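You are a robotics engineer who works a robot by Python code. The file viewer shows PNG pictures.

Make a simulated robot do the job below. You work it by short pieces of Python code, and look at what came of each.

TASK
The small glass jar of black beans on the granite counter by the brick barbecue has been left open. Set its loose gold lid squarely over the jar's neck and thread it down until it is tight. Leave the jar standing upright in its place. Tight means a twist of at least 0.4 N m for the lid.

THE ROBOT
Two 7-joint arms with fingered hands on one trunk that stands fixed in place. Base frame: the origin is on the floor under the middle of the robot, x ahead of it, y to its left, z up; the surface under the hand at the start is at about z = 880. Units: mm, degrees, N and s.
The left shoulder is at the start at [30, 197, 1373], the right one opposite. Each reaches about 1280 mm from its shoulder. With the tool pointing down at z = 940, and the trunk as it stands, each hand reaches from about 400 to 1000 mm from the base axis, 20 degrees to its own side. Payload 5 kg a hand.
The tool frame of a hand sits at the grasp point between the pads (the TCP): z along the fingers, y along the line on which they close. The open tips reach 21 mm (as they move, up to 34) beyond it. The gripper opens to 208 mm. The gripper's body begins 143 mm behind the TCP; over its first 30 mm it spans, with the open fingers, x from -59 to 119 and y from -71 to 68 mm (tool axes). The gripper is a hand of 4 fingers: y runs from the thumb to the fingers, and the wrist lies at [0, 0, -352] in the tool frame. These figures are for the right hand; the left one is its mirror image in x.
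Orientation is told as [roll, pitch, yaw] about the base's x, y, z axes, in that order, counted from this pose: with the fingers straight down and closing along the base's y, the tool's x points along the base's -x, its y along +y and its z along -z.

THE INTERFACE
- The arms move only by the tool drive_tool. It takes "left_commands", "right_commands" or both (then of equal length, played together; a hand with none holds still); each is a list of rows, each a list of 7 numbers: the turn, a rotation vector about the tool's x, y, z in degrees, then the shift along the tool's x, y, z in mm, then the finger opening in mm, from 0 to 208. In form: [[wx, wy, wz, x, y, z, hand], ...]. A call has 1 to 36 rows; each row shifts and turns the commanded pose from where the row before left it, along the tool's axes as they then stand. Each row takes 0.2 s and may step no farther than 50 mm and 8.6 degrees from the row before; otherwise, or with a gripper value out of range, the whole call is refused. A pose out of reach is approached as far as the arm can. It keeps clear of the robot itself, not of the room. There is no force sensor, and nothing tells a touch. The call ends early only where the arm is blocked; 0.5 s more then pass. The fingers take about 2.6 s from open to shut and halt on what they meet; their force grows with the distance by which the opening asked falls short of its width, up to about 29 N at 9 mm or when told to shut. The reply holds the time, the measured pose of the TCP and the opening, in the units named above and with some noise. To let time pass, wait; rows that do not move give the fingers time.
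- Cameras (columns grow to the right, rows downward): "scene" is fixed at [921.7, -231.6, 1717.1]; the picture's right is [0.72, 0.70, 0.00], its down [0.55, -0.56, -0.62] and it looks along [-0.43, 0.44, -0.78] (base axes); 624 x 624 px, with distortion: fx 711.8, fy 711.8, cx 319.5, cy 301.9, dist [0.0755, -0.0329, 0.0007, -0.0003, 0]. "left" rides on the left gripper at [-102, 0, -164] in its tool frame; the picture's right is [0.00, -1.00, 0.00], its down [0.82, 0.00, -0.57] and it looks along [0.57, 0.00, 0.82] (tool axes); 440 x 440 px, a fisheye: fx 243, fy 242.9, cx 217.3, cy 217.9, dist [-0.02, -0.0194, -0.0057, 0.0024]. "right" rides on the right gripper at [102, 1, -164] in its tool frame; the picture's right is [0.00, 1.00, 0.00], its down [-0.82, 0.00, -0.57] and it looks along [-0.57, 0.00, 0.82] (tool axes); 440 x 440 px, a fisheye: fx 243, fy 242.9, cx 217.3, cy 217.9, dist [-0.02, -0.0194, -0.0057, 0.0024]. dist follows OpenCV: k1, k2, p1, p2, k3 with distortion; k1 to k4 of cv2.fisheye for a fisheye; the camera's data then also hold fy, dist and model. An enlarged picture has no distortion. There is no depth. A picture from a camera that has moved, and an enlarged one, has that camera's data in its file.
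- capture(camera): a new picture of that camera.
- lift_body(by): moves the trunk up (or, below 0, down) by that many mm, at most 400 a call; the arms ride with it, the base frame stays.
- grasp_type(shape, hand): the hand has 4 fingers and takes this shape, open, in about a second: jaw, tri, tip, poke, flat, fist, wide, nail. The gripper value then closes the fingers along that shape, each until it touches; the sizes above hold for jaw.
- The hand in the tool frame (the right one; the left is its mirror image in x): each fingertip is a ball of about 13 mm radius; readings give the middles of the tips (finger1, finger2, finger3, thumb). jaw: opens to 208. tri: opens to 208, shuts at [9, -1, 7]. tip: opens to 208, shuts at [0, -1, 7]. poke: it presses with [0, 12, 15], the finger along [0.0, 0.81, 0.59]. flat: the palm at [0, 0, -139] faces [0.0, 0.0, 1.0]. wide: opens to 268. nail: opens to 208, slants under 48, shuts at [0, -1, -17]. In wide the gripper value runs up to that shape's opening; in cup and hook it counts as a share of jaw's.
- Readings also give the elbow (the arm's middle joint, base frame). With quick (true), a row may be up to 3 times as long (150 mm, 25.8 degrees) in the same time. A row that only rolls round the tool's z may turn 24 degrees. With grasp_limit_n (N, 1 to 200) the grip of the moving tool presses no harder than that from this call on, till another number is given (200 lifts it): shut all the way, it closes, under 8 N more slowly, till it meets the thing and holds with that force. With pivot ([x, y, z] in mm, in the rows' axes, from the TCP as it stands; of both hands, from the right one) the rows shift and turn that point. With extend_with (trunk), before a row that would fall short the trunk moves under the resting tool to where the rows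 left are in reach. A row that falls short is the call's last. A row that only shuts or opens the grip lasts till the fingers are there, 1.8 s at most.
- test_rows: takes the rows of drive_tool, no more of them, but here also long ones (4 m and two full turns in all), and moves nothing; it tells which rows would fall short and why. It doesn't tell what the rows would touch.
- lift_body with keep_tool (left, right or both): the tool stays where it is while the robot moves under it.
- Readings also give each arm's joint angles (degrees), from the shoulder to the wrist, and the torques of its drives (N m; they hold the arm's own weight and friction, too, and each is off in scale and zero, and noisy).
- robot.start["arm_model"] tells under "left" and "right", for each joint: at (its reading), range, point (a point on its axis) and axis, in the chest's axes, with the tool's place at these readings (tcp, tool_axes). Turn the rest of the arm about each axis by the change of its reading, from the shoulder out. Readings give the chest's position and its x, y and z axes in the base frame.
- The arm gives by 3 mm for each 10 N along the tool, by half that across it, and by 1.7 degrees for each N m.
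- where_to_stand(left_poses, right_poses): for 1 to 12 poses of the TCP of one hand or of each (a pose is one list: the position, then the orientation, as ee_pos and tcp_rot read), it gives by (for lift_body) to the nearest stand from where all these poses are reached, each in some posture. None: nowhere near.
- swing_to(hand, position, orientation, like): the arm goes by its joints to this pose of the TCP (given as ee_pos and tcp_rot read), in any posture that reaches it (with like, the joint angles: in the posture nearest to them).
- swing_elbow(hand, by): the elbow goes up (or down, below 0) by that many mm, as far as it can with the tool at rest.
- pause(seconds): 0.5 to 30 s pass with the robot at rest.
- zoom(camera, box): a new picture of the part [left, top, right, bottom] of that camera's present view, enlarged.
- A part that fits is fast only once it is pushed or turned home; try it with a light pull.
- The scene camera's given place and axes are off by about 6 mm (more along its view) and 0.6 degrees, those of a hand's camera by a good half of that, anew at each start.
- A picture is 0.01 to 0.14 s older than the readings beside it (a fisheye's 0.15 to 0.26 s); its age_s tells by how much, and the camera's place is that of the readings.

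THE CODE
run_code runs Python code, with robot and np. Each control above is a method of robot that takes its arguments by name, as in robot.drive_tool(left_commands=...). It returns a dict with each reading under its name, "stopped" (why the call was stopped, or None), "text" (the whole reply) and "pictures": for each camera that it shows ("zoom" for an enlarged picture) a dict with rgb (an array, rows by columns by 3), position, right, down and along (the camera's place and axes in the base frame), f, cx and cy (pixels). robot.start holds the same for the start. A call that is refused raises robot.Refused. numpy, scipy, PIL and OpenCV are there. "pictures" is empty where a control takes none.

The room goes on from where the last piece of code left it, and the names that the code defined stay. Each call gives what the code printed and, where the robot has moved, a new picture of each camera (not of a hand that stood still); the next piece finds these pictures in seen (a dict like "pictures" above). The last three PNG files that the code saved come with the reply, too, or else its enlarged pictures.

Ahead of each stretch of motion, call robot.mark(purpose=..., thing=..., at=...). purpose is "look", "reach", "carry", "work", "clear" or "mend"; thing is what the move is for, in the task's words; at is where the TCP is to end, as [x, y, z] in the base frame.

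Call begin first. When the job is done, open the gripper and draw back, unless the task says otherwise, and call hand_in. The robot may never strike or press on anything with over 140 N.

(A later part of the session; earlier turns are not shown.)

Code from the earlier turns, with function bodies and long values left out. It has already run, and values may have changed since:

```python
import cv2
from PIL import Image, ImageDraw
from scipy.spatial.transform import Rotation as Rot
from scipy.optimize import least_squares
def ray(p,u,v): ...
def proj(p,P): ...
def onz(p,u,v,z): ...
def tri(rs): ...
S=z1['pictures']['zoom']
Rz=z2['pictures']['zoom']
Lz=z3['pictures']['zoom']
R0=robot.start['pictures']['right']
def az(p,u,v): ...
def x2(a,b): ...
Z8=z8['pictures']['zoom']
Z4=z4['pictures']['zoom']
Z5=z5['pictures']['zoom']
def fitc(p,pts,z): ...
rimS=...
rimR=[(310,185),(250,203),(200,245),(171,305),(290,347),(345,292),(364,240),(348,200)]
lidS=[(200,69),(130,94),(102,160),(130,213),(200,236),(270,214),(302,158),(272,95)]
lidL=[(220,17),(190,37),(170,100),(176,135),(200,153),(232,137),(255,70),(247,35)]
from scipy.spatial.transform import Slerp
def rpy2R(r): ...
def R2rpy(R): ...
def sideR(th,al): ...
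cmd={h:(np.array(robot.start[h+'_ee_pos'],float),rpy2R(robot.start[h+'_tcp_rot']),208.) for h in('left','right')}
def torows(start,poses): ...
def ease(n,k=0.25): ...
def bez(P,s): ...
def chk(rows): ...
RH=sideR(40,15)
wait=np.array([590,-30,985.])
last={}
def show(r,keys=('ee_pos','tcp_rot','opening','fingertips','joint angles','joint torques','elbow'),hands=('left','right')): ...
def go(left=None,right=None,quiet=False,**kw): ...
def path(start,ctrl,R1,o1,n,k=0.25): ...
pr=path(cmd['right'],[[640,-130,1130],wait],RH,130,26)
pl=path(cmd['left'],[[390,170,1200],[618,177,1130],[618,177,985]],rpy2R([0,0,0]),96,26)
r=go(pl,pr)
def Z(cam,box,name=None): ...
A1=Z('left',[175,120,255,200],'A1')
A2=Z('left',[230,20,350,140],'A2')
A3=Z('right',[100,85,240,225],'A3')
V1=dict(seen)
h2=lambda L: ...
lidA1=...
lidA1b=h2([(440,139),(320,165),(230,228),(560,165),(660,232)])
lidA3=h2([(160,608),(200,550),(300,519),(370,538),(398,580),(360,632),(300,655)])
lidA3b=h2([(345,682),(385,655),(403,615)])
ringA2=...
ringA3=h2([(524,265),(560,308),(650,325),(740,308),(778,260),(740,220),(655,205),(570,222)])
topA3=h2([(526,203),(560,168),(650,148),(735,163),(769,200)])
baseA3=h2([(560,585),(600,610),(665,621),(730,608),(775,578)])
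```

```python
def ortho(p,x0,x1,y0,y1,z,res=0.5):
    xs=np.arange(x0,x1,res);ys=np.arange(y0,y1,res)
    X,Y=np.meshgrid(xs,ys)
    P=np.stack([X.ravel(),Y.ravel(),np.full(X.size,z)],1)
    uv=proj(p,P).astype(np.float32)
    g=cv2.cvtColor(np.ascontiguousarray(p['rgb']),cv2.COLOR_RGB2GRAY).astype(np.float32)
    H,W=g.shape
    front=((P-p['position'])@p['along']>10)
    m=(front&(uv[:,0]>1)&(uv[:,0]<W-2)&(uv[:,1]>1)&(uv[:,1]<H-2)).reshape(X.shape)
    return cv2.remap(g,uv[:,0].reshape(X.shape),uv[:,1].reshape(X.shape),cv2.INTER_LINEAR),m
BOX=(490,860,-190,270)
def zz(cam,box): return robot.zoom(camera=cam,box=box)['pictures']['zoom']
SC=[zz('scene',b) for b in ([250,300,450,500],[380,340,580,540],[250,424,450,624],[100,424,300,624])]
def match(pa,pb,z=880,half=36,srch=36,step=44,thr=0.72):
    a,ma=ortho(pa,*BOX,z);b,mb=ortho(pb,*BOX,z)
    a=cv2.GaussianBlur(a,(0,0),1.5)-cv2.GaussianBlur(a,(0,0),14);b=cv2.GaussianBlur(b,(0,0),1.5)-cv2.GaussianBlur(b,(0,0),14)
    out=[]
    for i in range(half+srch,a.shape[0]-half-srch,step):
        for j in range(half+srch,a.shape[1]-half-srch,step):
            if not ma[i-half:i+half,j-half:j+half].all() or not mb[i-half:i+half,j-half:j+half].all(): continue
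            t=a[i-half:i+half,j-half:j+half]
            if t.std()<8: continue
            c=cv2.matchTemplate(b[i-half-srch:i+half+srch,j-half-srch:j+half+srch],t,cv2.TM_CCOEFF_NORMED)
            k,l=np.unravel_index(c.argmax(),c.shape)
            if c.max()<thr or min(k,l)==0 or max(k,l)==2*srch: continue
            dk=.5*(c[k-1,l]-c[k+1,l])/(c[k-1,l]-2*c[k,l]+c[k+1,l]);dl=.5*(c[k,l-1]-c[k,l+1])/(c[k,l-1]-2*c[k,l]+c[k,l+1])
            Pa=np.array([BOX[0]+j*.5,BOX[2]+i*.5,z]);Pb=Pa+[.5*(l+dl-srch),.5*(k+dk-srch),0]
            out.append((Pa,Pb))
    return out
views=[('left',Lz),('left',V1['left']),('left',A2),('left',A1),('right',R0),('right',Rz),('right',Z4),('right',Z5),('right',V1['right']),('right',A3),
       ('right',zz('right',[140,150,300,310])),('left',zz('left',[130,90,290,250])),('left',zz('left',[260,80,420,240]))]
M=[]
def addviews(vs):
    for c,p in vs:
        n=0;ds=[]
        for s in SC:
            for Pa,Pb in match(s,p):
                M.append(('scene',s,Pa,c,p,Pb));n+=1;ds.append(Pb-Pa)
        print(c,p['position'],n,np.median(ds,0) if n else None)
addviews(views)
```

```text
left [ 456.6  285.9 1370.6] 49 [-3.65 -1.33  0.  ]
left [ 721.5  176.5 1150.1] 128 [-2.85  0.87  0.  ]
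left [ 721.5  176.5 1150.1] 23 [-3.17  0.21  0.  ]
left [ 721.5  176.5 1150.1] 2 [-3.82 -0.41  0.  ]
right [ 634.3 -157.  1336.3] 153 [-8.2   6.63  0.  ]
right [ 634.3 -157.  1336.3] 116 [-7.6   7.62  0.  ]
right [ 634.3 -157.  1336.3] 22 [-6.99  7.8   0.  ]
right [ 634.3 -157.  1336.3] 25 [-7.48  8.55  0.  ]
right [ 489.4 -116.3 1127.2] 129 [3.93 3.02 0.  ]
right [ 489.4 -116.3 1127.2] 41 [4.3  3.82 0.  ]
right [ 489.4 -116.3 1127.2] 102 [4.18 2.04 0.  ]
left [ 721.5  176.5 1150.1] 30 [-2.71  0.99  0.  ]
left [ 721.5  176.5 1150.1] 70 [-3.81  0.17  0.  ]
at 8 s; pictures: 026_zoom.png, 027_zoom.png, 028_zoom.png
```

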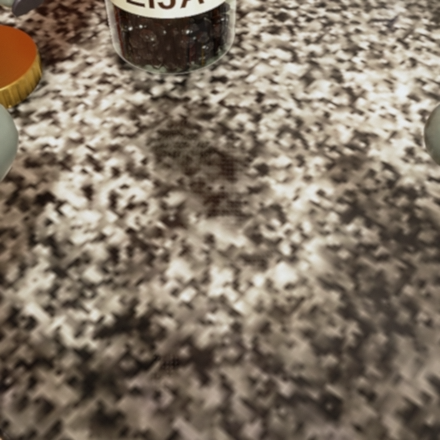

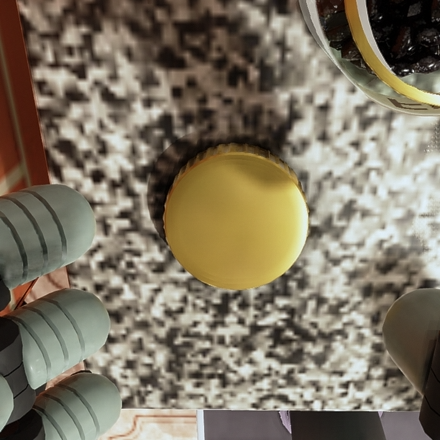

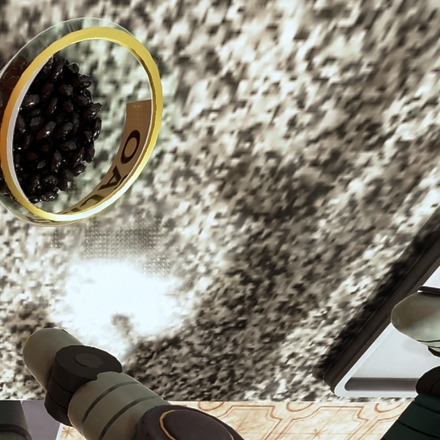

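```python
CI={'scene':0,'left':1,'right':2}
def axes(p): return np.stack([p['right'],p['down'],p['along']],1).astype(float)
def posekey(c,p): return (c,)+tuple(np.round(np.array(p['position'])/3).astype(int))
def bundle():
    keys=[];kpos=[]
    ki=[]
    for m in M:
        for i,(c,q) in enumerate(kpos):
            if c==m[3] and np.linalg.norm(q-m[4]['position'])<2.5: ki.append(i);break
        else: kpos.append((m[3],np.array(m[4]['position'])));ki.append(len(kpos)-1)
    ki=np.array(ki)
    oa=np.array([m[1]['position'] for m in M]);Aa=np.array([axes(m[1]) for m in M]);da=np.einsum('nji,nj->ni',Aa,np.array([m[2] for m in M])-oa)
    ob=np.array([m[4]['position'] for m in M]);Ab=np.array([axes(m[4]) for m in M]);db=np.einsum('nji,nj->ni',Ab,np.array([m[5] for m in M])-ob)
    cb=np.array([CI[m[3]] for m in M])
    def pt(o,A,d,e,z):
        o2=o+np.einsum('nij,nj->ni',A,e[:,:3]);d2=np.einsum('nij,nj->ni',A,Rot.from_rotvec(e[:,3:],degrees=True).apply(d))
        return (o2+d2*((z-o2[:,2])/d2[:,2])[:,None])[:,:2]
    def f(x,raw=False):
        E=x[:18].reshape(3,6);z=880+x[18];N=x[19:].reshape(-1,6)
        r=pt(oa,Aa,da,np.tile(E[0],(len(M),1)),z)-pt(ob,Ab,db,E[cb]+N[ki],z)
        if raw: return r
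        r=r.ravel()/0.8; r=np.sign(r)*np.sqrt(np.log1p(r*r))
        return np.r_[r,E[0]/[4,4,7,.4,.4,.4],E[1]/[2.3,2.3,2.3,.25,.25,.25],E[2]/[2.3,2.3,2.3,.25,.25,.25],x[18]/4,(N/[.35,.35,.35,.06,.06,.06]).ravel()]
    s=least_squares(f,np.zeros(19+6*len(kpos)))
    cov=np.linalg.inv(s.jac.T@s.jac)
    print('E',s.x[:18].reshape(3,6),'\nsd',np.sqrt(np.diag(cov))[:18].reshape(3,6),'\nz',880+s.x[18],np.sqrt(cov[18,18]),'med res',np.median(np.abs(f(s.x,True))))
    return s.x[:18].reshape(3,6),880+s.x[18]
E,TZ=bundle()
def cor(c,p):
    e=E[CI[c]];A=axes(p);q=dict(p);q['position']=np.array(p['position'])+A@e[:3]
    B=A@Rot.from_rotvec(e[3:],degrees=True).as_matrix();q['right'],q['down'],q['along']=B.T
    return q
for z in (TZ+14,TZ+16): print('lid',z,fitc(cor('left',A1),lidA1,z)[0],fitc(cor('right',A3),lidA3,z)[0],fitc(cor('scene',S),lidS,z)[0],fitc(cor('left',Lz),lidL,z)[0])
print('lidb',fitc(cor('left',A1),lidA1b,TZ)[0])
for z in (970,973,976): print('ring',z,fitc(cor('left',A2),ringA2,z)[0],fitc(cor('right',A3),ringA3,z)[0],fitc(cor('scene',Z8),rimS,z)[0],fitc(cor('right',Z4),rimR,z)[0])
for z in (985,990,993): print('top',z,fitc(cor('right',A3),topA3,z))
```

```text
E [[-1.04 -1.33  3.97  0.08  0.03  0.13]
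 [ 1.22  0.92 -0.28  0.11 -0.09 -0.28]
 [-2.9   1.48  2.64 -0.29 -0.1  -0.03]] 
sd [[1.57 1.52 1.66 0.07 0.1  0.06]
 [0.93 1.44 0.72 0.08 0.08 0.08]
 [0.54 0.55 1.48 0.06 0.06 0.09]] 
z 882.0525799958626 1.334076941858179 med res 0.26606935636532114
lid 896.0525799958626 [618.37 178.12  33.73] [619.13 178.02  33.62] [618.3  178.71  33.81] [618.1  177.05  33.26]
lid 898.0525799958626 [619.18 178.1   33.46] [617.98 175.47  33.32] [619.04 177.72  33.73] [617.42 177.5   33.12]
lidb [619.25 178.18  33.36]
ring 970 [720.4  114.76  34.92] [726.96 121.76  34.84] [719.62 118.61  34.37] [721.75 121.05  33.85]
ring 973 [720.41 115.76  34.34] [722.31 117.18  34.17] [720.42 117.21  34.24] [721.05 118.74  33.57]
ring 976 [720.42 116.77  33.76] [717.66 112.6   33.49] [721.22 115.81  34.1 ] [720.35 116.43  33.29]
top 985 (array([729.73, 124.66,  32.03]), np.float64(0.45))
top 990 (array([721.05, 116.1 ,  30.88]), np.float64(0.44))
top 993 (array([715.84, 110.96,  30.19]), np.float64(0.43))
at 8 s; pictures: none, as the robot has not moved
```

```python
robot.mark(purpose='reach',thing='gold lid',at=[618.5,179.3,904.5])
RL=rpy2R([1.5,0,0])
pl=path(cmd['left'],[[619.8,181.3,950],[619.8,181.3,903]],RL,96,9,k=0.4)
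r=go(left=pl)
def tips(r,h='left'):
    return np.array(r[h+'_ee_pos'])+np.array(r[h+'_fingertips'])@rpy2R(r[h+'_tcp_rot']).T
print(tips(r))
B1=Z('left',[130,130,310,310],'B1');B2=Z('right',[80,125,170,215],'B2');B3=Z('scene',[310,330,440,460],'B3')
```

```text
t 9.7 stopped None chest [2.9, -1.0, 1370.9]
  left ee_pos [619.7, 180.4, 904.9]
  left tcp_rot [1.5, 0.3, -0.1]
  left opening 96.0
  left fingertips [[-37.5, 60.4, 9.1], [0.2, 60.7, 8.6], [37.2, 61.0, 8.9], [-0.2, -64.4, 6.1]]
  left joint angles [-0.5, 48.9, -2.4, 110.2, -45.4, 28.2, 130.5]
  left joint torques [-15.39, -42.55, 7.3, -9.85, -0.15, 0.43, -0.15]
  left elbow [418.9, 291.4, 1639.6]
  right ee_pos [589.7, -30.1, 986.2]
  right tcp_rot [0.0, 75.0, -140.0]
  right opening 129.8
  right fingertips [[36.6, 164.9, -19.4], [0.0, 77.0, 7.6], [-36.8, 164.5, -20.5], [-0.2, -80.9, 6.0]]
  right joint angles [98.3, 109.6, 56.6, 136.9, 23.4, -24.0, -74.5]
  right joint torques [-4.57, -14.05, 15.03, 22.76, -0.91, 5.11, -0.42]
  right elbow [0.2, -552.2, 1047.9]
[[657.27 240.95 897.19]
 [619.57 241.3  897.89]
 [582.57 241.68 897.79]
 [619.75 116.18 897.12]]
at 10 s; pictures: scene, left, B1.png, B2.png, B3.png
```

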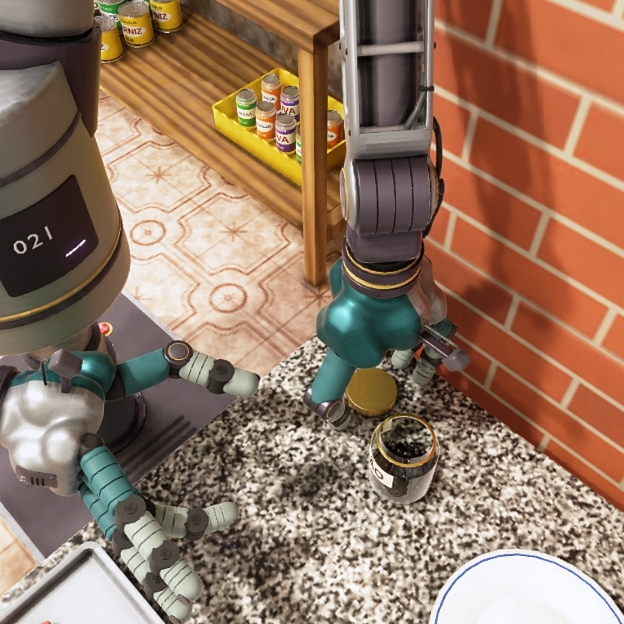

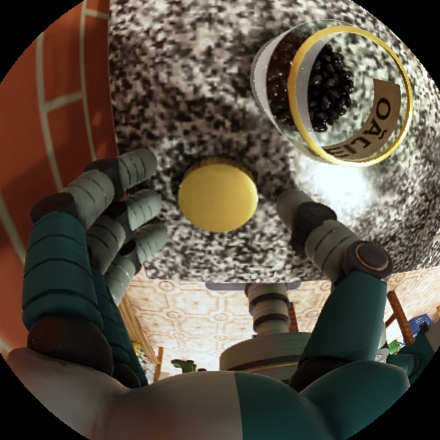

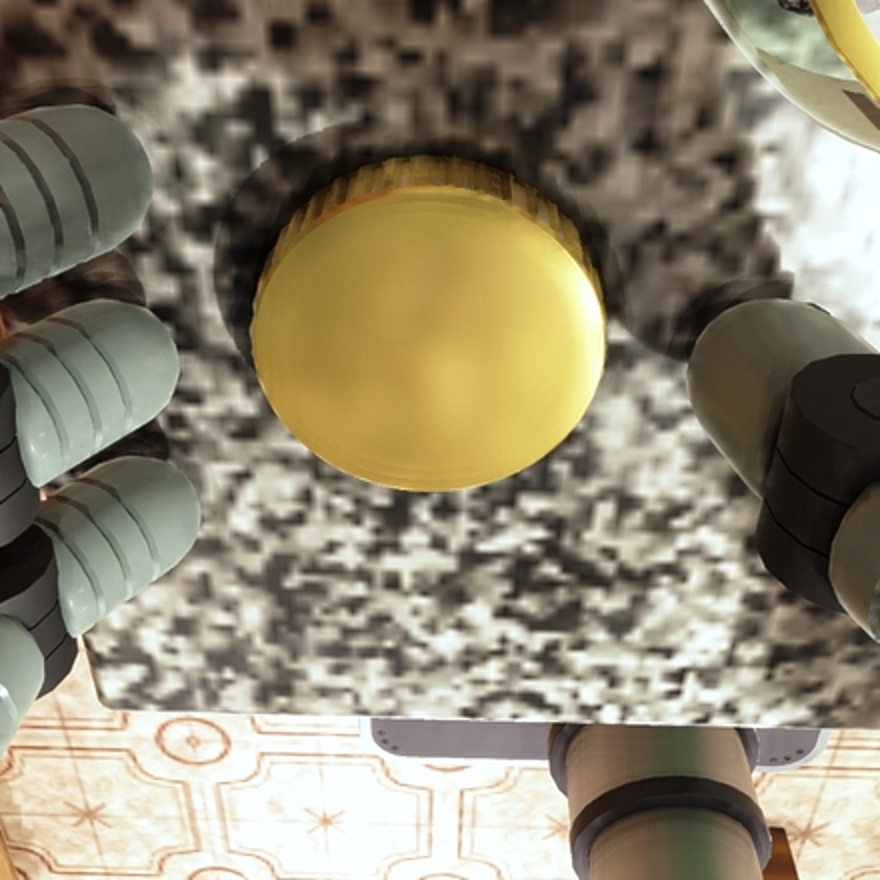

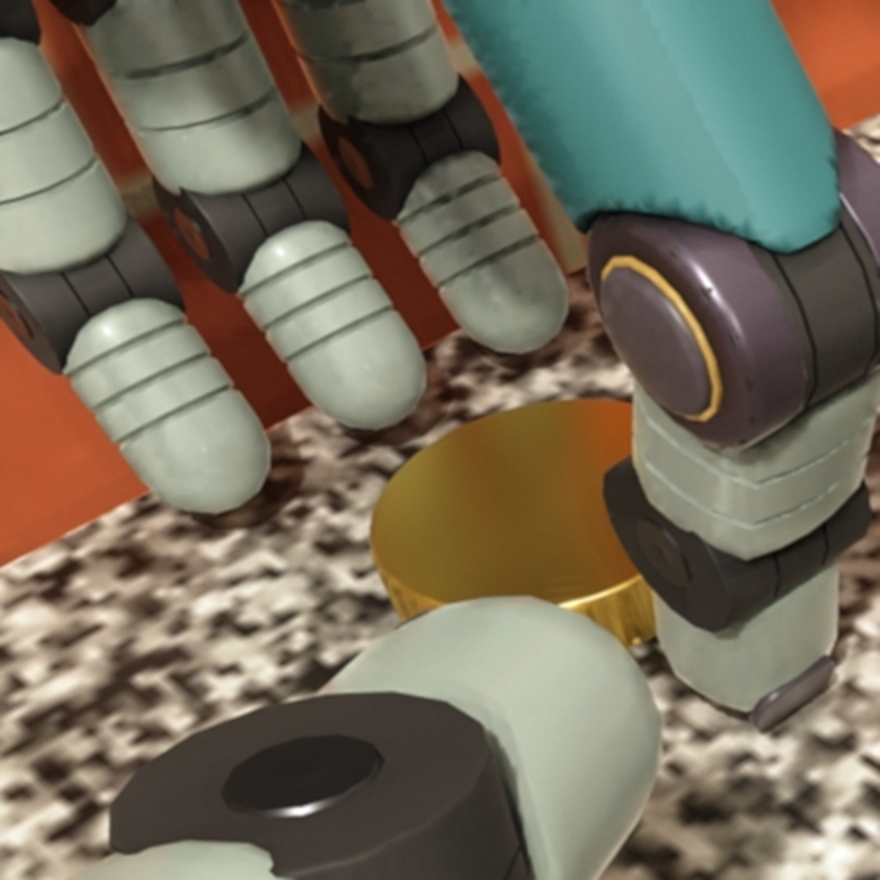

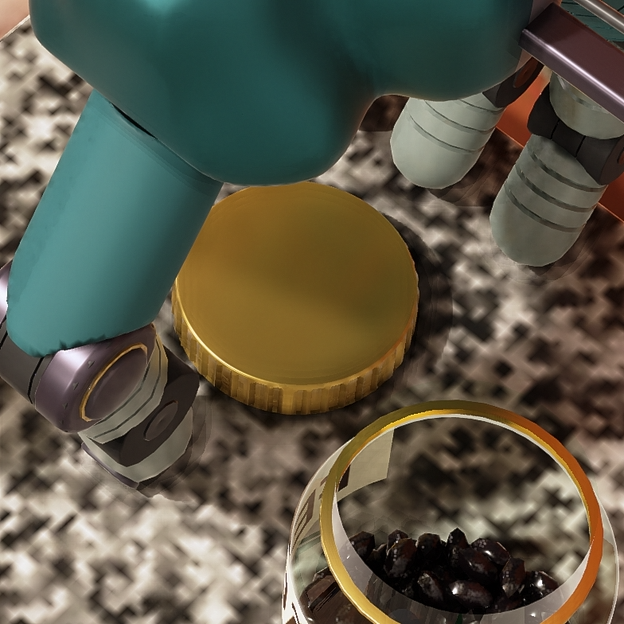

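```python
V2=dict(seen)
addviews([('left',B1),('left',V2['left']),('left',zz('left',[130,10,290,170]))])
E,TZ=bundle()
lidB1=h2([(430,185),(330,208),(268,275),(251,340),(275,420),(345,473),(430,491),(520,470),(585,410),(606,335),(580,260),(520,208)])
lidB1b=h2([(430,155),(350,172),(290,215),(510,174),(565,218)])
for z in (895,897,899): print(z,fitc(cor('left',B1),lidB1,z),fitc(cor('left',A1),lidA1,z))
print(fitc(cor('left',B1),lidB1b,TZ))
T=tips(last)
def overlay(c,p,circs=(),balls=(),name='ov',s=2):
    q=cor(c,p);im=Image.fromarray(p['rgb']).resize((p['rgb'].shape[1]*s,p['rgb'].shape[0]*s),Image.BICUBIC);d=ImageDraw.Draw(im)
    a=np.radians(np.arange(0,360,4))
    def dots(P,col):
        for u,v in (proj(q,P)+.5)*s: d.ellipse([u-1,v-1,u+1,v+1],fill=col)
    for (x,y,z,r) in circs: dots(np.stack([x+r*np.cos(a),y+r*np.sin(a),z+0*a],1),'cyan')
    for b in balls:
        n=b-q['position'];n/=np.linalg.norm(n);u=np.cross(n,[0,0,1.]);u/=np.linalg.norm(u);v=np.cross(n,u)
        dots(b+13*(np.outer(np.cos(a),u)+np.outer(np.sin(a),v)),'red')
    im.save(name+'.png')
overlay('left',B1,[(618.6,178.1,897,33.6)],T,'o1');overlay('right',B2,[(618.6,178.1,897,33.6)],T,'o2')
```

```text
left [ 722.5  174.4 1067.5] 19 [-2.36 -0.34  0.  ]
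left [ 722.5  174.4 1067.5] 70 [-3.35  1.59  0.  ]
left [ 722.5  174.4 1067.5] 15 [-4.07 -0.74  0.  ]
E [[ 0.64 -2.19  0.66  0.05 -0.05  0.13]
 [-1.   -0.08 -2.   -0.13 -0.03 -0.21]
 [-3.25  2.22  2.15 -0.29 -0.09 -0.06]] 
sd [[1.5  1.48 1.52 0.06 0.09 0.06]
 [0.8  1.42 0.66 0.06 0.07 0.07]
 [0.54 0.53 1.47 0.06 0.06 0.09]] 
z 880.4485766598925 1.2733362362367453 med res 0.25952449926323595
895 (array([618.35, 179.  ,  33.79]), np.float64(0.66)) (array([618.18, 179.99,  34.06]), np.float64(0.32))
897 (array([619.56, 178.96,  33.41]), np.float64(0.66)) (array([619.  , 179.97,  33.8 ]), np.float64(0.32))
899 (array([620.77, 178.92,  33.02]), np.float64(0.65)) (array([619.81, 179.95,  33.53]), np.float64(0.32))
(array([617.53, 179.26,  34.4 ]), np.float64(0.17))
at 10 s; pictures: o1.png, o2.png
```

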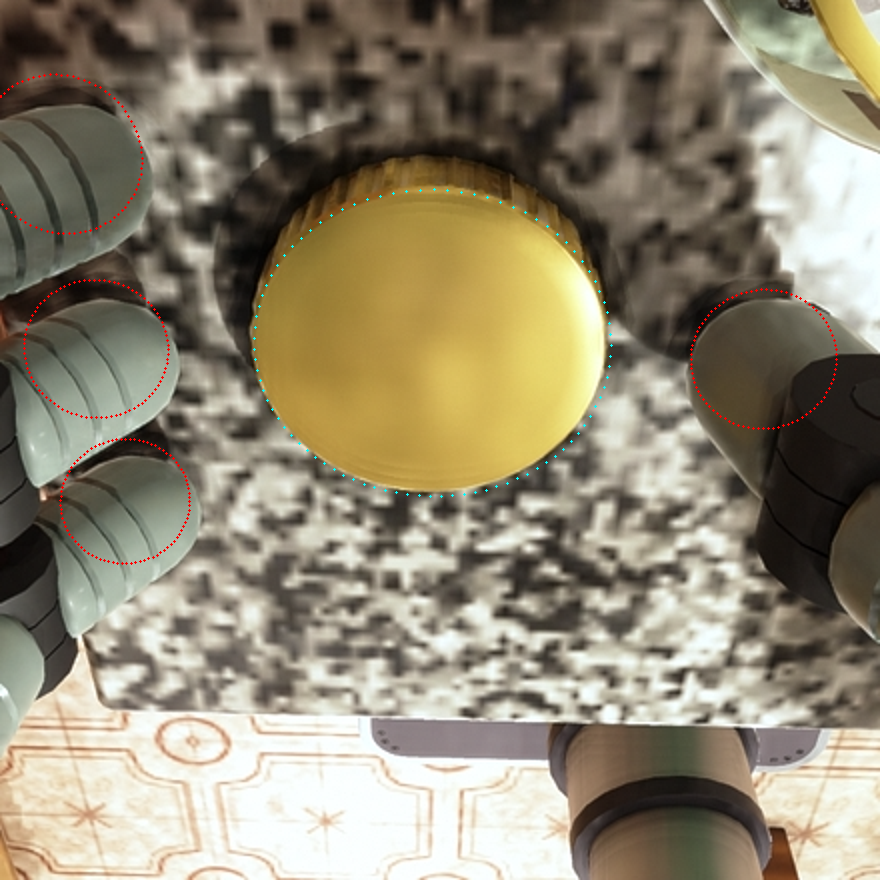

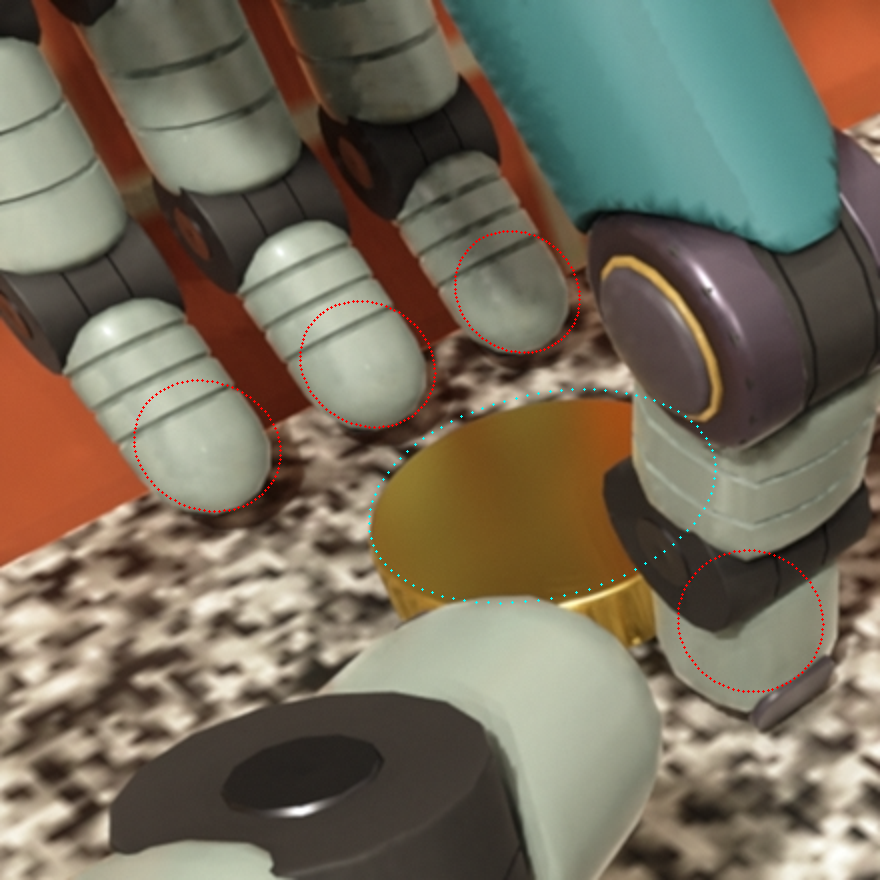

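```python
for i in range(4):
    r=robot.capture(camera='left');p=r['pictures']['left']
    print(r.keys() if i==0 else '',r.get('time'),r.get('left_ee_pos'),r.get('left_tcp_rot'),p['position'],np.round(p['along'],4).tolist(),np.round(p['right'],4).tolist())
print(r['text'])
q=cor('left',B1)
for uv,z in zip(h2([(75,183),(109,370),(138,520),(776,386)]),(897.3,897.7,897.5,897.2)): print(onz(q,*uv,z))
```

```text
dict_keys(['stopped', 'text', 'taken', 'pictures']) None None None [ 722.5  174.4 1067.5] [-0.5753, 0.0177, -0.8177] [0.004, -0.9997, -0.0245]
 None None None [ 722.5  174.4 1067.5] [-0.5753, 0.0177, -0.8177] [0.004, -0.9997, -0.0245]
 None None None [ 722.5  174.4 1067.5] [-0.5753, 0.0177, -0.8177] [0.004, -0.9997, -0.0245]
 None None None [ 722.5  174.4 1067.5] [-0.5753, 0.0177, -0.8177] [0.004, -0.9997, -0.0245]
taken
[652.37 239.67 897.3 ]
[614.76 239.92 897.7 ]
[577.08 240.03 897.5 ]
[613.89 112.41 897.2 ]
at 10 s; pictures: none, as the robot has not moved
```

```python
def rest(s=0.5,hands=('left','right')):
    r=robot.pause(seconds=s);last.update(r);show(r,hands=hands);return r
r=rest()
p=robot.capture(camera='left')['pictures']['left']
R_=rpy2R(r['left_tcp_rot'])
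print(p['position'],R_.T@(p['position']-r['left_ee_pos']),(R_.T@axes(p)).T.round(4).tolist())
print(cmd['left'][0])
```

```text
t 10.2 stopped None chest [2.8, -1.0, 1370.9]
  left ee_pos [619.4, 180.9, 905.0]
  left tcp_rot [1.5, 0.2, -0.1]
  left opening 96.0
  left fingertips [[-37.5, 60.4, 9.1], [0.2, 60.7, 8.6], [37.2, 61.0, 8.9], [-0.2, -64.4, 6.1]]
  left joint angles [-0.6, 48.8, -2.6, 110.3, -45.5, 28.1, 130.7]
  left joint torques [-17.36, -42.01, 7.56, -10.4, -0.19, 0.21, -0.05]
  left elbow [417.9, 291.4, 1638.6]
  right ee_pos [589.7, -30.2, 986.1]
  right tcp_rot [-0.1, 75.1, -140.0]
  right opening 129.8
  right fingertips [[36.6, 164.9, -19.4], [0.0, 77.0, 7.6], [-36.8, 164.5, -20.5], [-0.2, -80.9, 6.0]]
  right joint angles [98.3, 109.5, 56.6, 136.9, 23.4, -24.0, -74.5]
  right joint torques [-5.1, -13.03, 14.52, 23.13, -1.05, 5.08, -0.51]
  right elbow [2.2, -548.1, 1049.9]
[ 722.   174.8 1067.7] [-102.04   -1.65 -163.16] [[-0.0061, -0.9999, -0.0006], [0.8209, -0.0048, -0.5713], [0.5712, -0.004, 0.8208]]
[619.8 181.3 903. ]
at 10 s; pictures: scene
```

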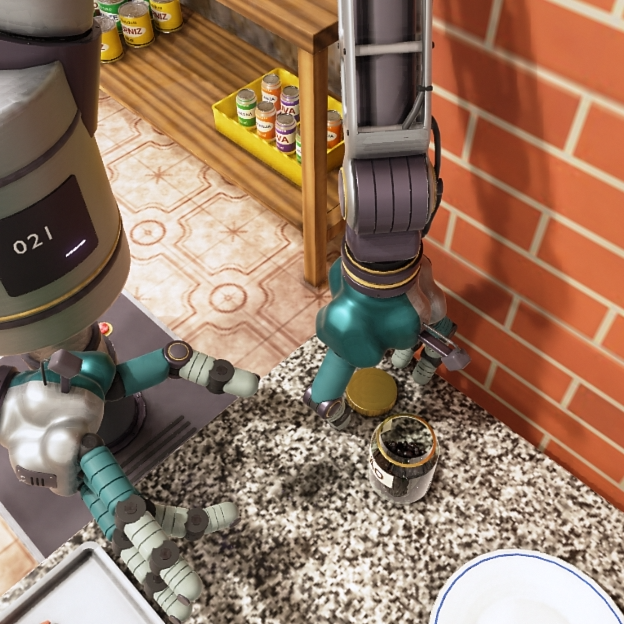

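```python
qL,qR,qS=cor('left',B1),cor('right',B2),cor('scene',B3)
a=h2([(75,183),(109,370),(138,520),(776,386)]);b=h2([(507,292),(362,365),(202,447),(747,622)]);c=[(539,218),(436,143)]
for i in range(4):
    rs=[ray(qL,*a[i]),ray(qR,*b[i])]+([ray(qS,*c[i])] if i<2 else [])
    print(i,tri(rs))
lidB2=h2([(371,530),(410,462),(490,417),(580,399),(400,585),(440,602)])
lidB3=[(300,181),(380,207),(418,285),(385,355),(295,386),(205,355),(175,290)]
def fit3(obs,x0):
    def f(x):
        return np.concatenate([np.hypot(*(np.array([onz(p,u,v,x[2])[:2] for u,v in pts])-x[:2]).T)-x[3] for p,pts in obs])
    s=least_squares(f,x0);return s.x,np.abs(s.fun).max().round(2)
print(fit3([(qL,lidB1),(qR,lidB2),(qS,lidB3)],[618,178,896,33]))
```

```text
0 (array([654.4 , 239.72, 899.44]), [1.42, 0.33, 1.62])
1 (array([617.58, 239.13, 900.25]), [1.07, 0.41, 1.18])
2 (array([580.26, 238.48, 900.67]), [0.44, 0.44])
3 (array([616.66, 113.37, 900.73]), [0.59, 0.59])
(array([618.19, 179.19, 894.34,  33.77]), np.float64(2.18))
at 10 s; pictures: none, as the robot has not moved
```

```python
RL=rpy2R([0.2,0,0])
pl=path(cmd['left'],[[621.0,183.0,896.5]],RL,96,4,k=0.4)
pl+=[pl[-1]]
r=go(left=pl,quiet=True);show(r,hands=('left',))
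print(tips(r),cmd['left'][0])
B1=Z('left',[130,130,310,310],'B1');B2=Z('right',[80,125,170,215],'B2');B3=Z('scene',[310,330,440,460],'B3')
```

```text
t 11.5 stopped None chest [3.0, -1.6, 1370.9]
  left ee_pos [618.7, 182.5, 903.2]
  left tcp_rot [0.4, 0.1, -0.3]
  left opening 95.8
  left fingertips [[-37.3, 60.2, 7.8], [-0.1, 59.7, 8.9], [37.5, 60.2, 7.6], [-0.2, -64.4, 6.1]]
  left joint angles [1.0, 48.8, -1.6, 110.1, -44.9, 27.6, 129.1]
  left joint torques [-14.2, -37.69, 6.24, -11.52, -0.59, -0.68, -0.12]
  left elbow [418.9, 299.2, 1636.2]
[[656.3  242.56 895.76]
 [619.1  242.26 894.72]
 [581.5  242.95 896.09]
 [618.55 118.14 896.65]] [621.  183.  896.5]
at 12 s; pictures: scene, B1.png, B2.png, B3.png
```

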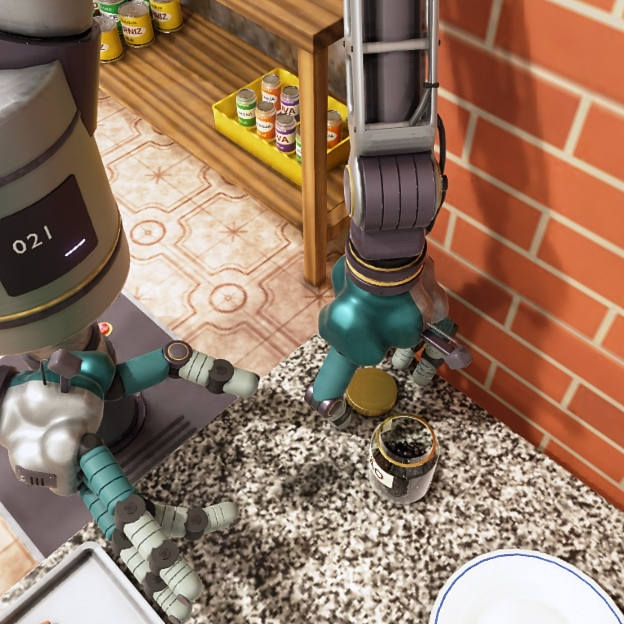

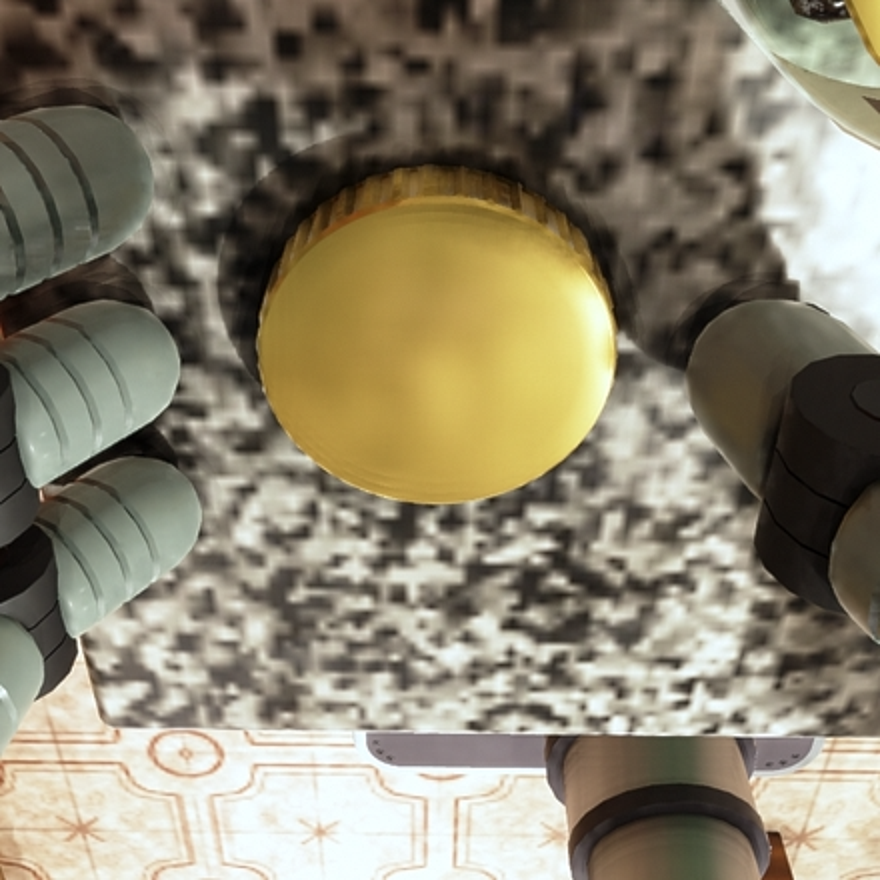

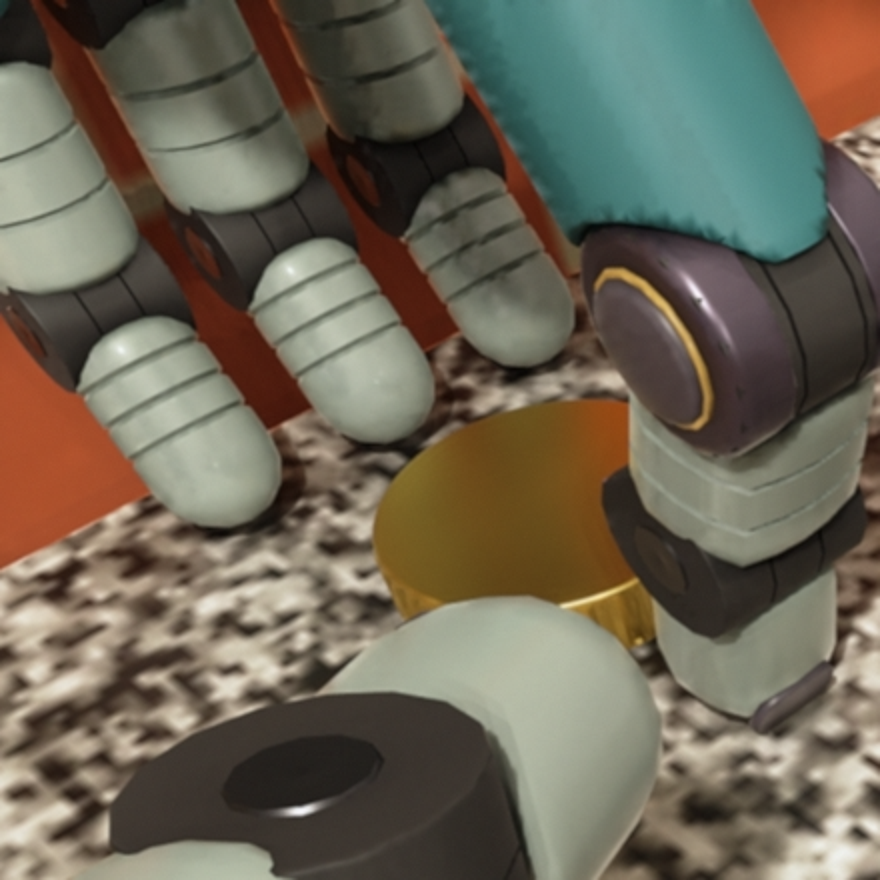

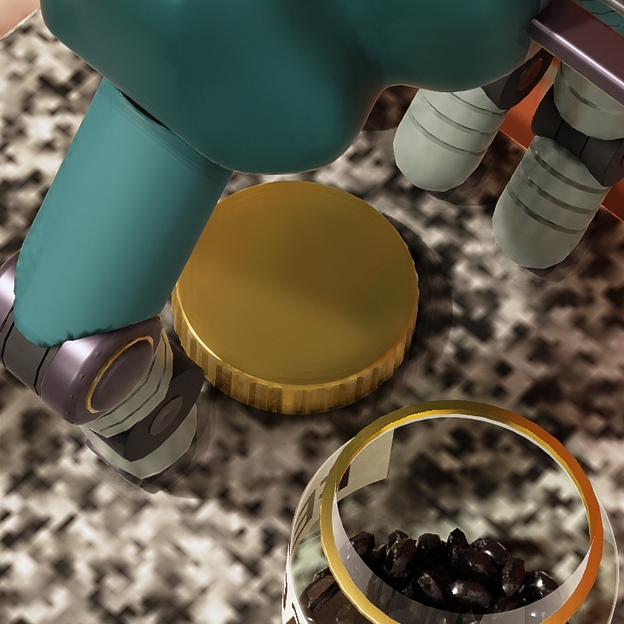

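```python
robot.mark(purpose='reach',thing='gold lid',at=[619.5,181.5,903])
p=np.array([621.0,182.2,900.6])
r=go(left=[(p,RL,96),(p,RL,0),(p,RL,0)],grasp_limit_n=15,quiet=True);show(r,hands=('left',))
print(tips(r),cmd['left'][0])
B1=Z('left',[130,130,310,310],'B1');B2=Z('right',[80,125,170,215],'B2');B3=Z('scene',[310,330,440,460],'B3')
```

```text
t 12.6 stopped None chest [3.5, -0.5, 1371.5]
  left ee_pos [619.6, 181.5, 902.9]
  left tcp_rot [0.2, 0.1, -0.3]
  left opening 80.7
  left fingertips [[-36.4, 51.0, 7.8], [-0.9, 51.8, 7.8], [36.9, 51.8, 8.1], [-0.9, -56.9, 5.6]]
  left joint angles [1.1, 48.7, -1.6, 110.2, -44.9, 27.5, 128.8]
  left joint torques [-16.12, -40.2, 7.39, -9.08, -0.08, 0.13, -0.12]
  left elbow [420.0, 301.7, 1635.6]
[[656.25 232.34 895.21]
 [620.76 233.32 895.28]
 [582.96 233.52 895.05]
 [620.19 124.62 897.1 ]] [621.  182.2 900.6]
at 13 s; pictures: scene, left, B1.png, B2.png, B3.png
```

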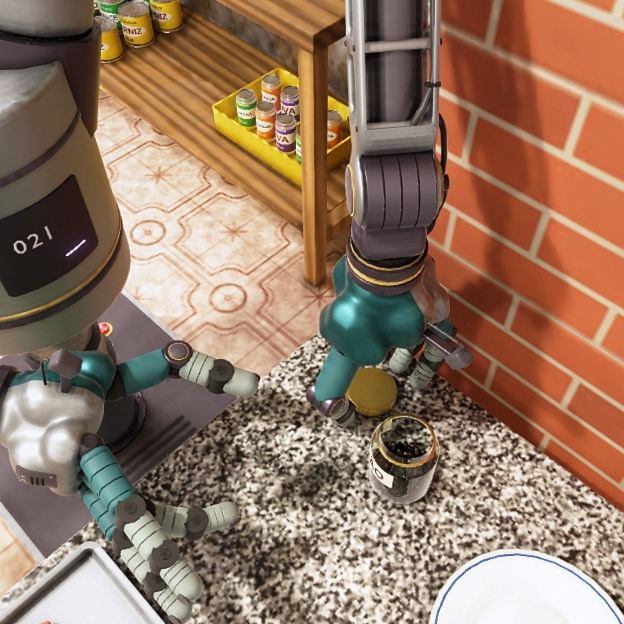

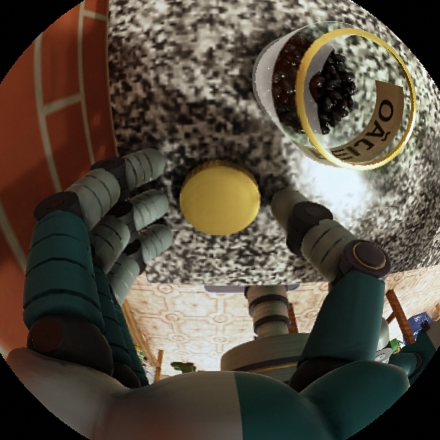

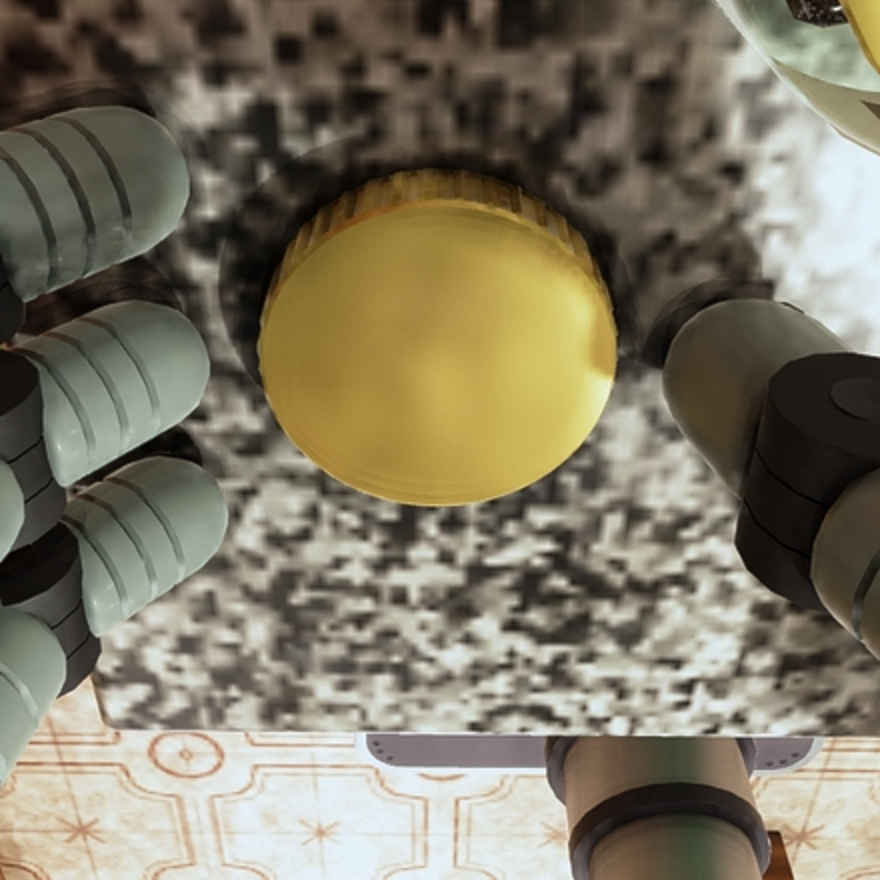

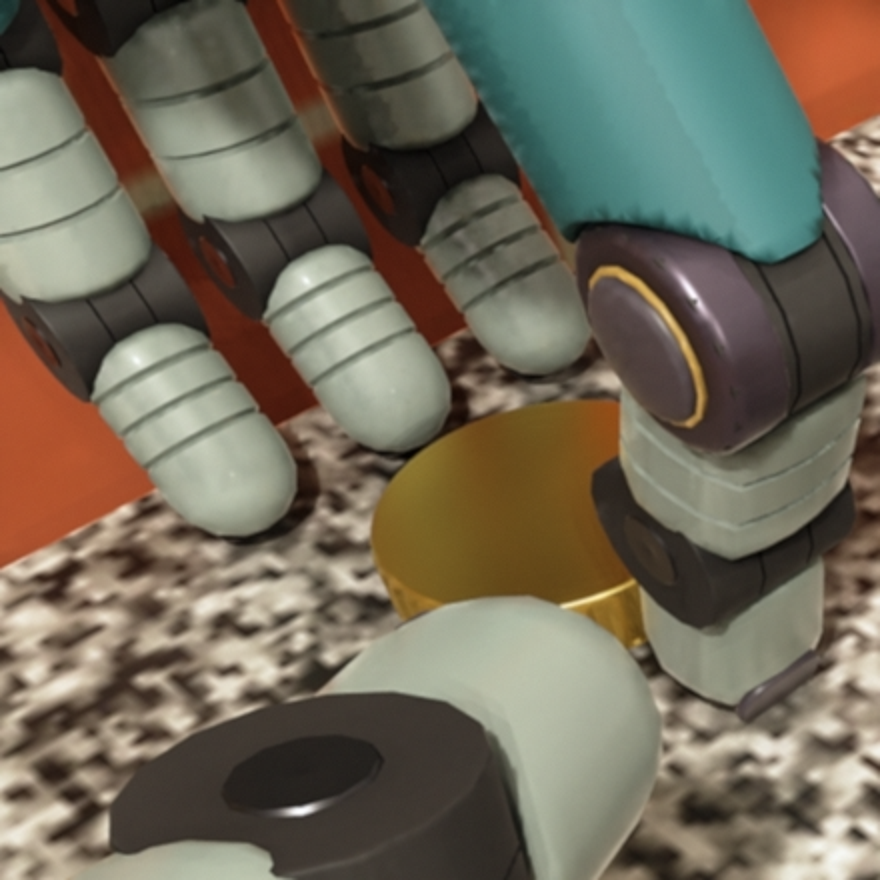

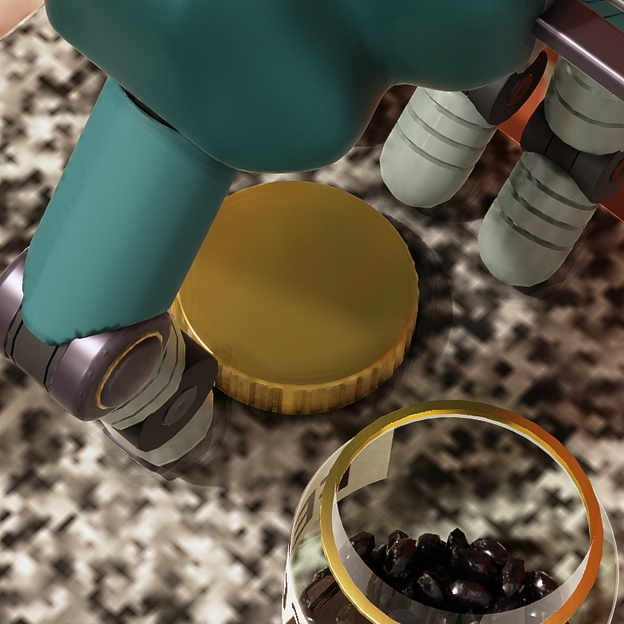

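```python
r=rest(1.0,hands=('left',));print(r['text']);print(tips(r))
```

```text
t 13.6 stopped None chest [3.4, -0.7, 1371.5]
  left ee_pos [619.6, 181.2, 903.0]
  left tcp_rot [0.1, 0.0, -0.3]
  left opening 61.3
  left fingertips [[-37.3, 36.7, 8.5], [0.4, 42.0, 8.3], [36.6, 38.7, 8.2], [0.0, -49.9, 7.0]]
  left joint angles [1.2, 48.6, -1.5, 110.2, -44.9, 27.5, 128.8]
  left joint torques [-15.79, -39.9, 6.78, -9.68, -0.13, 0.29, -0.1]
  left elbow [417.7, 304.0, 1637.0]
time: 13.6
left_ee_pos: [619.6, 181.2, 903.0]
left_tcp_rot: [0.1, 0.0, -0.3]
left_opening: 61.3
left_shape: jaw
left_fingertips: [[-37.3, 36.7, 8.5], [0.4, 42.0, 8.3], [36.6, 38.7, 8.2], [0.0, -49.9, 7.0]]
left_joint angles: [1.2, 48.6, -1.5, 110.2, -44.9, 27.5, 128.8]
left_joint torques: [-15.79, -39.9, 6.78, -9.68, -0.13, 0.29, -0.1]
left_elbow: [417.7, 304.0, 1637.0]
right_ee_pos: [589.5, -30.2, 986.2]
right_tcp_rot: [0.0, 75.1, -139.9]
right_opening: 129.8
right_shape: tip
right_fingertips: [[36.6, 164.9, -19.4], [0.0, 77.0, 7.6], [-36.8, 164.5, -20.5], [-0.2, -80.9, 6.0]]
right_joint angles: [98.3, 109.5, 56.6, 136.9, 23.4, -24.0, -74.5]
right_joint torques: [-4.72, -12.7, 16.28, 24.05, -1.22, 4.91, -0.45]
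right_elbow: [2.2, -548.1, 1049.9]
trunk travel left (down, up): [-225.0, 265.0]
chest position: [3.4, -0.7, 1371.5]
chest axes: [[1.0, 0.0, -0.0029], [0.0, 1.0, 0.0006], [0.0029, -0.0006, 1.0]]
[[657.09 217.72 894.56]
 [619.42 223.22 894.77]
 [583.2  220.11 894.87]
 [619.34 131.31 895.91]]
at 14 s; pictures: scene, left
```

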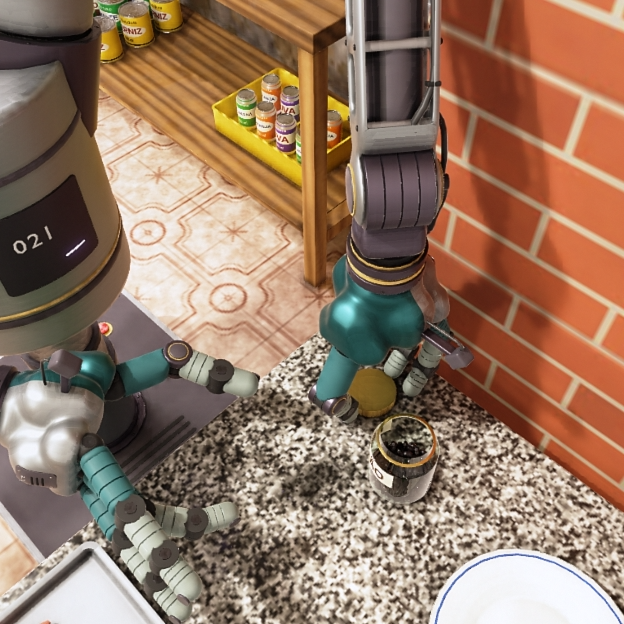

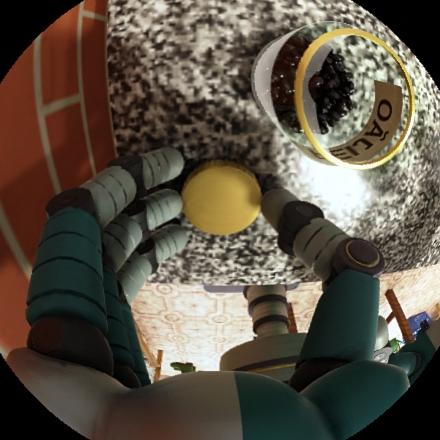

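```python
r=rest(1.0,hands=('left',));print(tips(r))
B1=Z('left',[130,130,310,310],'B1');B2=Z('right',[80,125,170,215],'B2');B3=Z('scene',[310,330,440,460],'B3')
```

```text
t 14.6 stopped None chest [3.5, -0.6, 1371.5]
  left ee_pos [619.5, 181.8, 902.8]
  left tcp_rot [0.3, 0.1, -0.3]
  left opening 54.8
  left fingertips [[-36.6, 24.7, 8.0], [0.2, 43.4, 7.9], [37.0, 24.7, 8.5], [0.2, -50.9, 5.0]]
  left joint angles [1.0, 48.7, -1.7, 110.2, -44.9, 27.6, 129.0]
  left joint torques [-16.54, -39.97, 7.81, -9.28, 0.17, -0.02, -0.14]
  left elbow [414.6, 302.4, 1637.4]
[[656.22 206.35 894.87]
 [619.51 225.24 895.13]
 [582.62 206.74 894.49]
 [619.02 130.93 897.53]]
at 15 s; pictures: scene, left, B1.png, B2.png, B3.png
```

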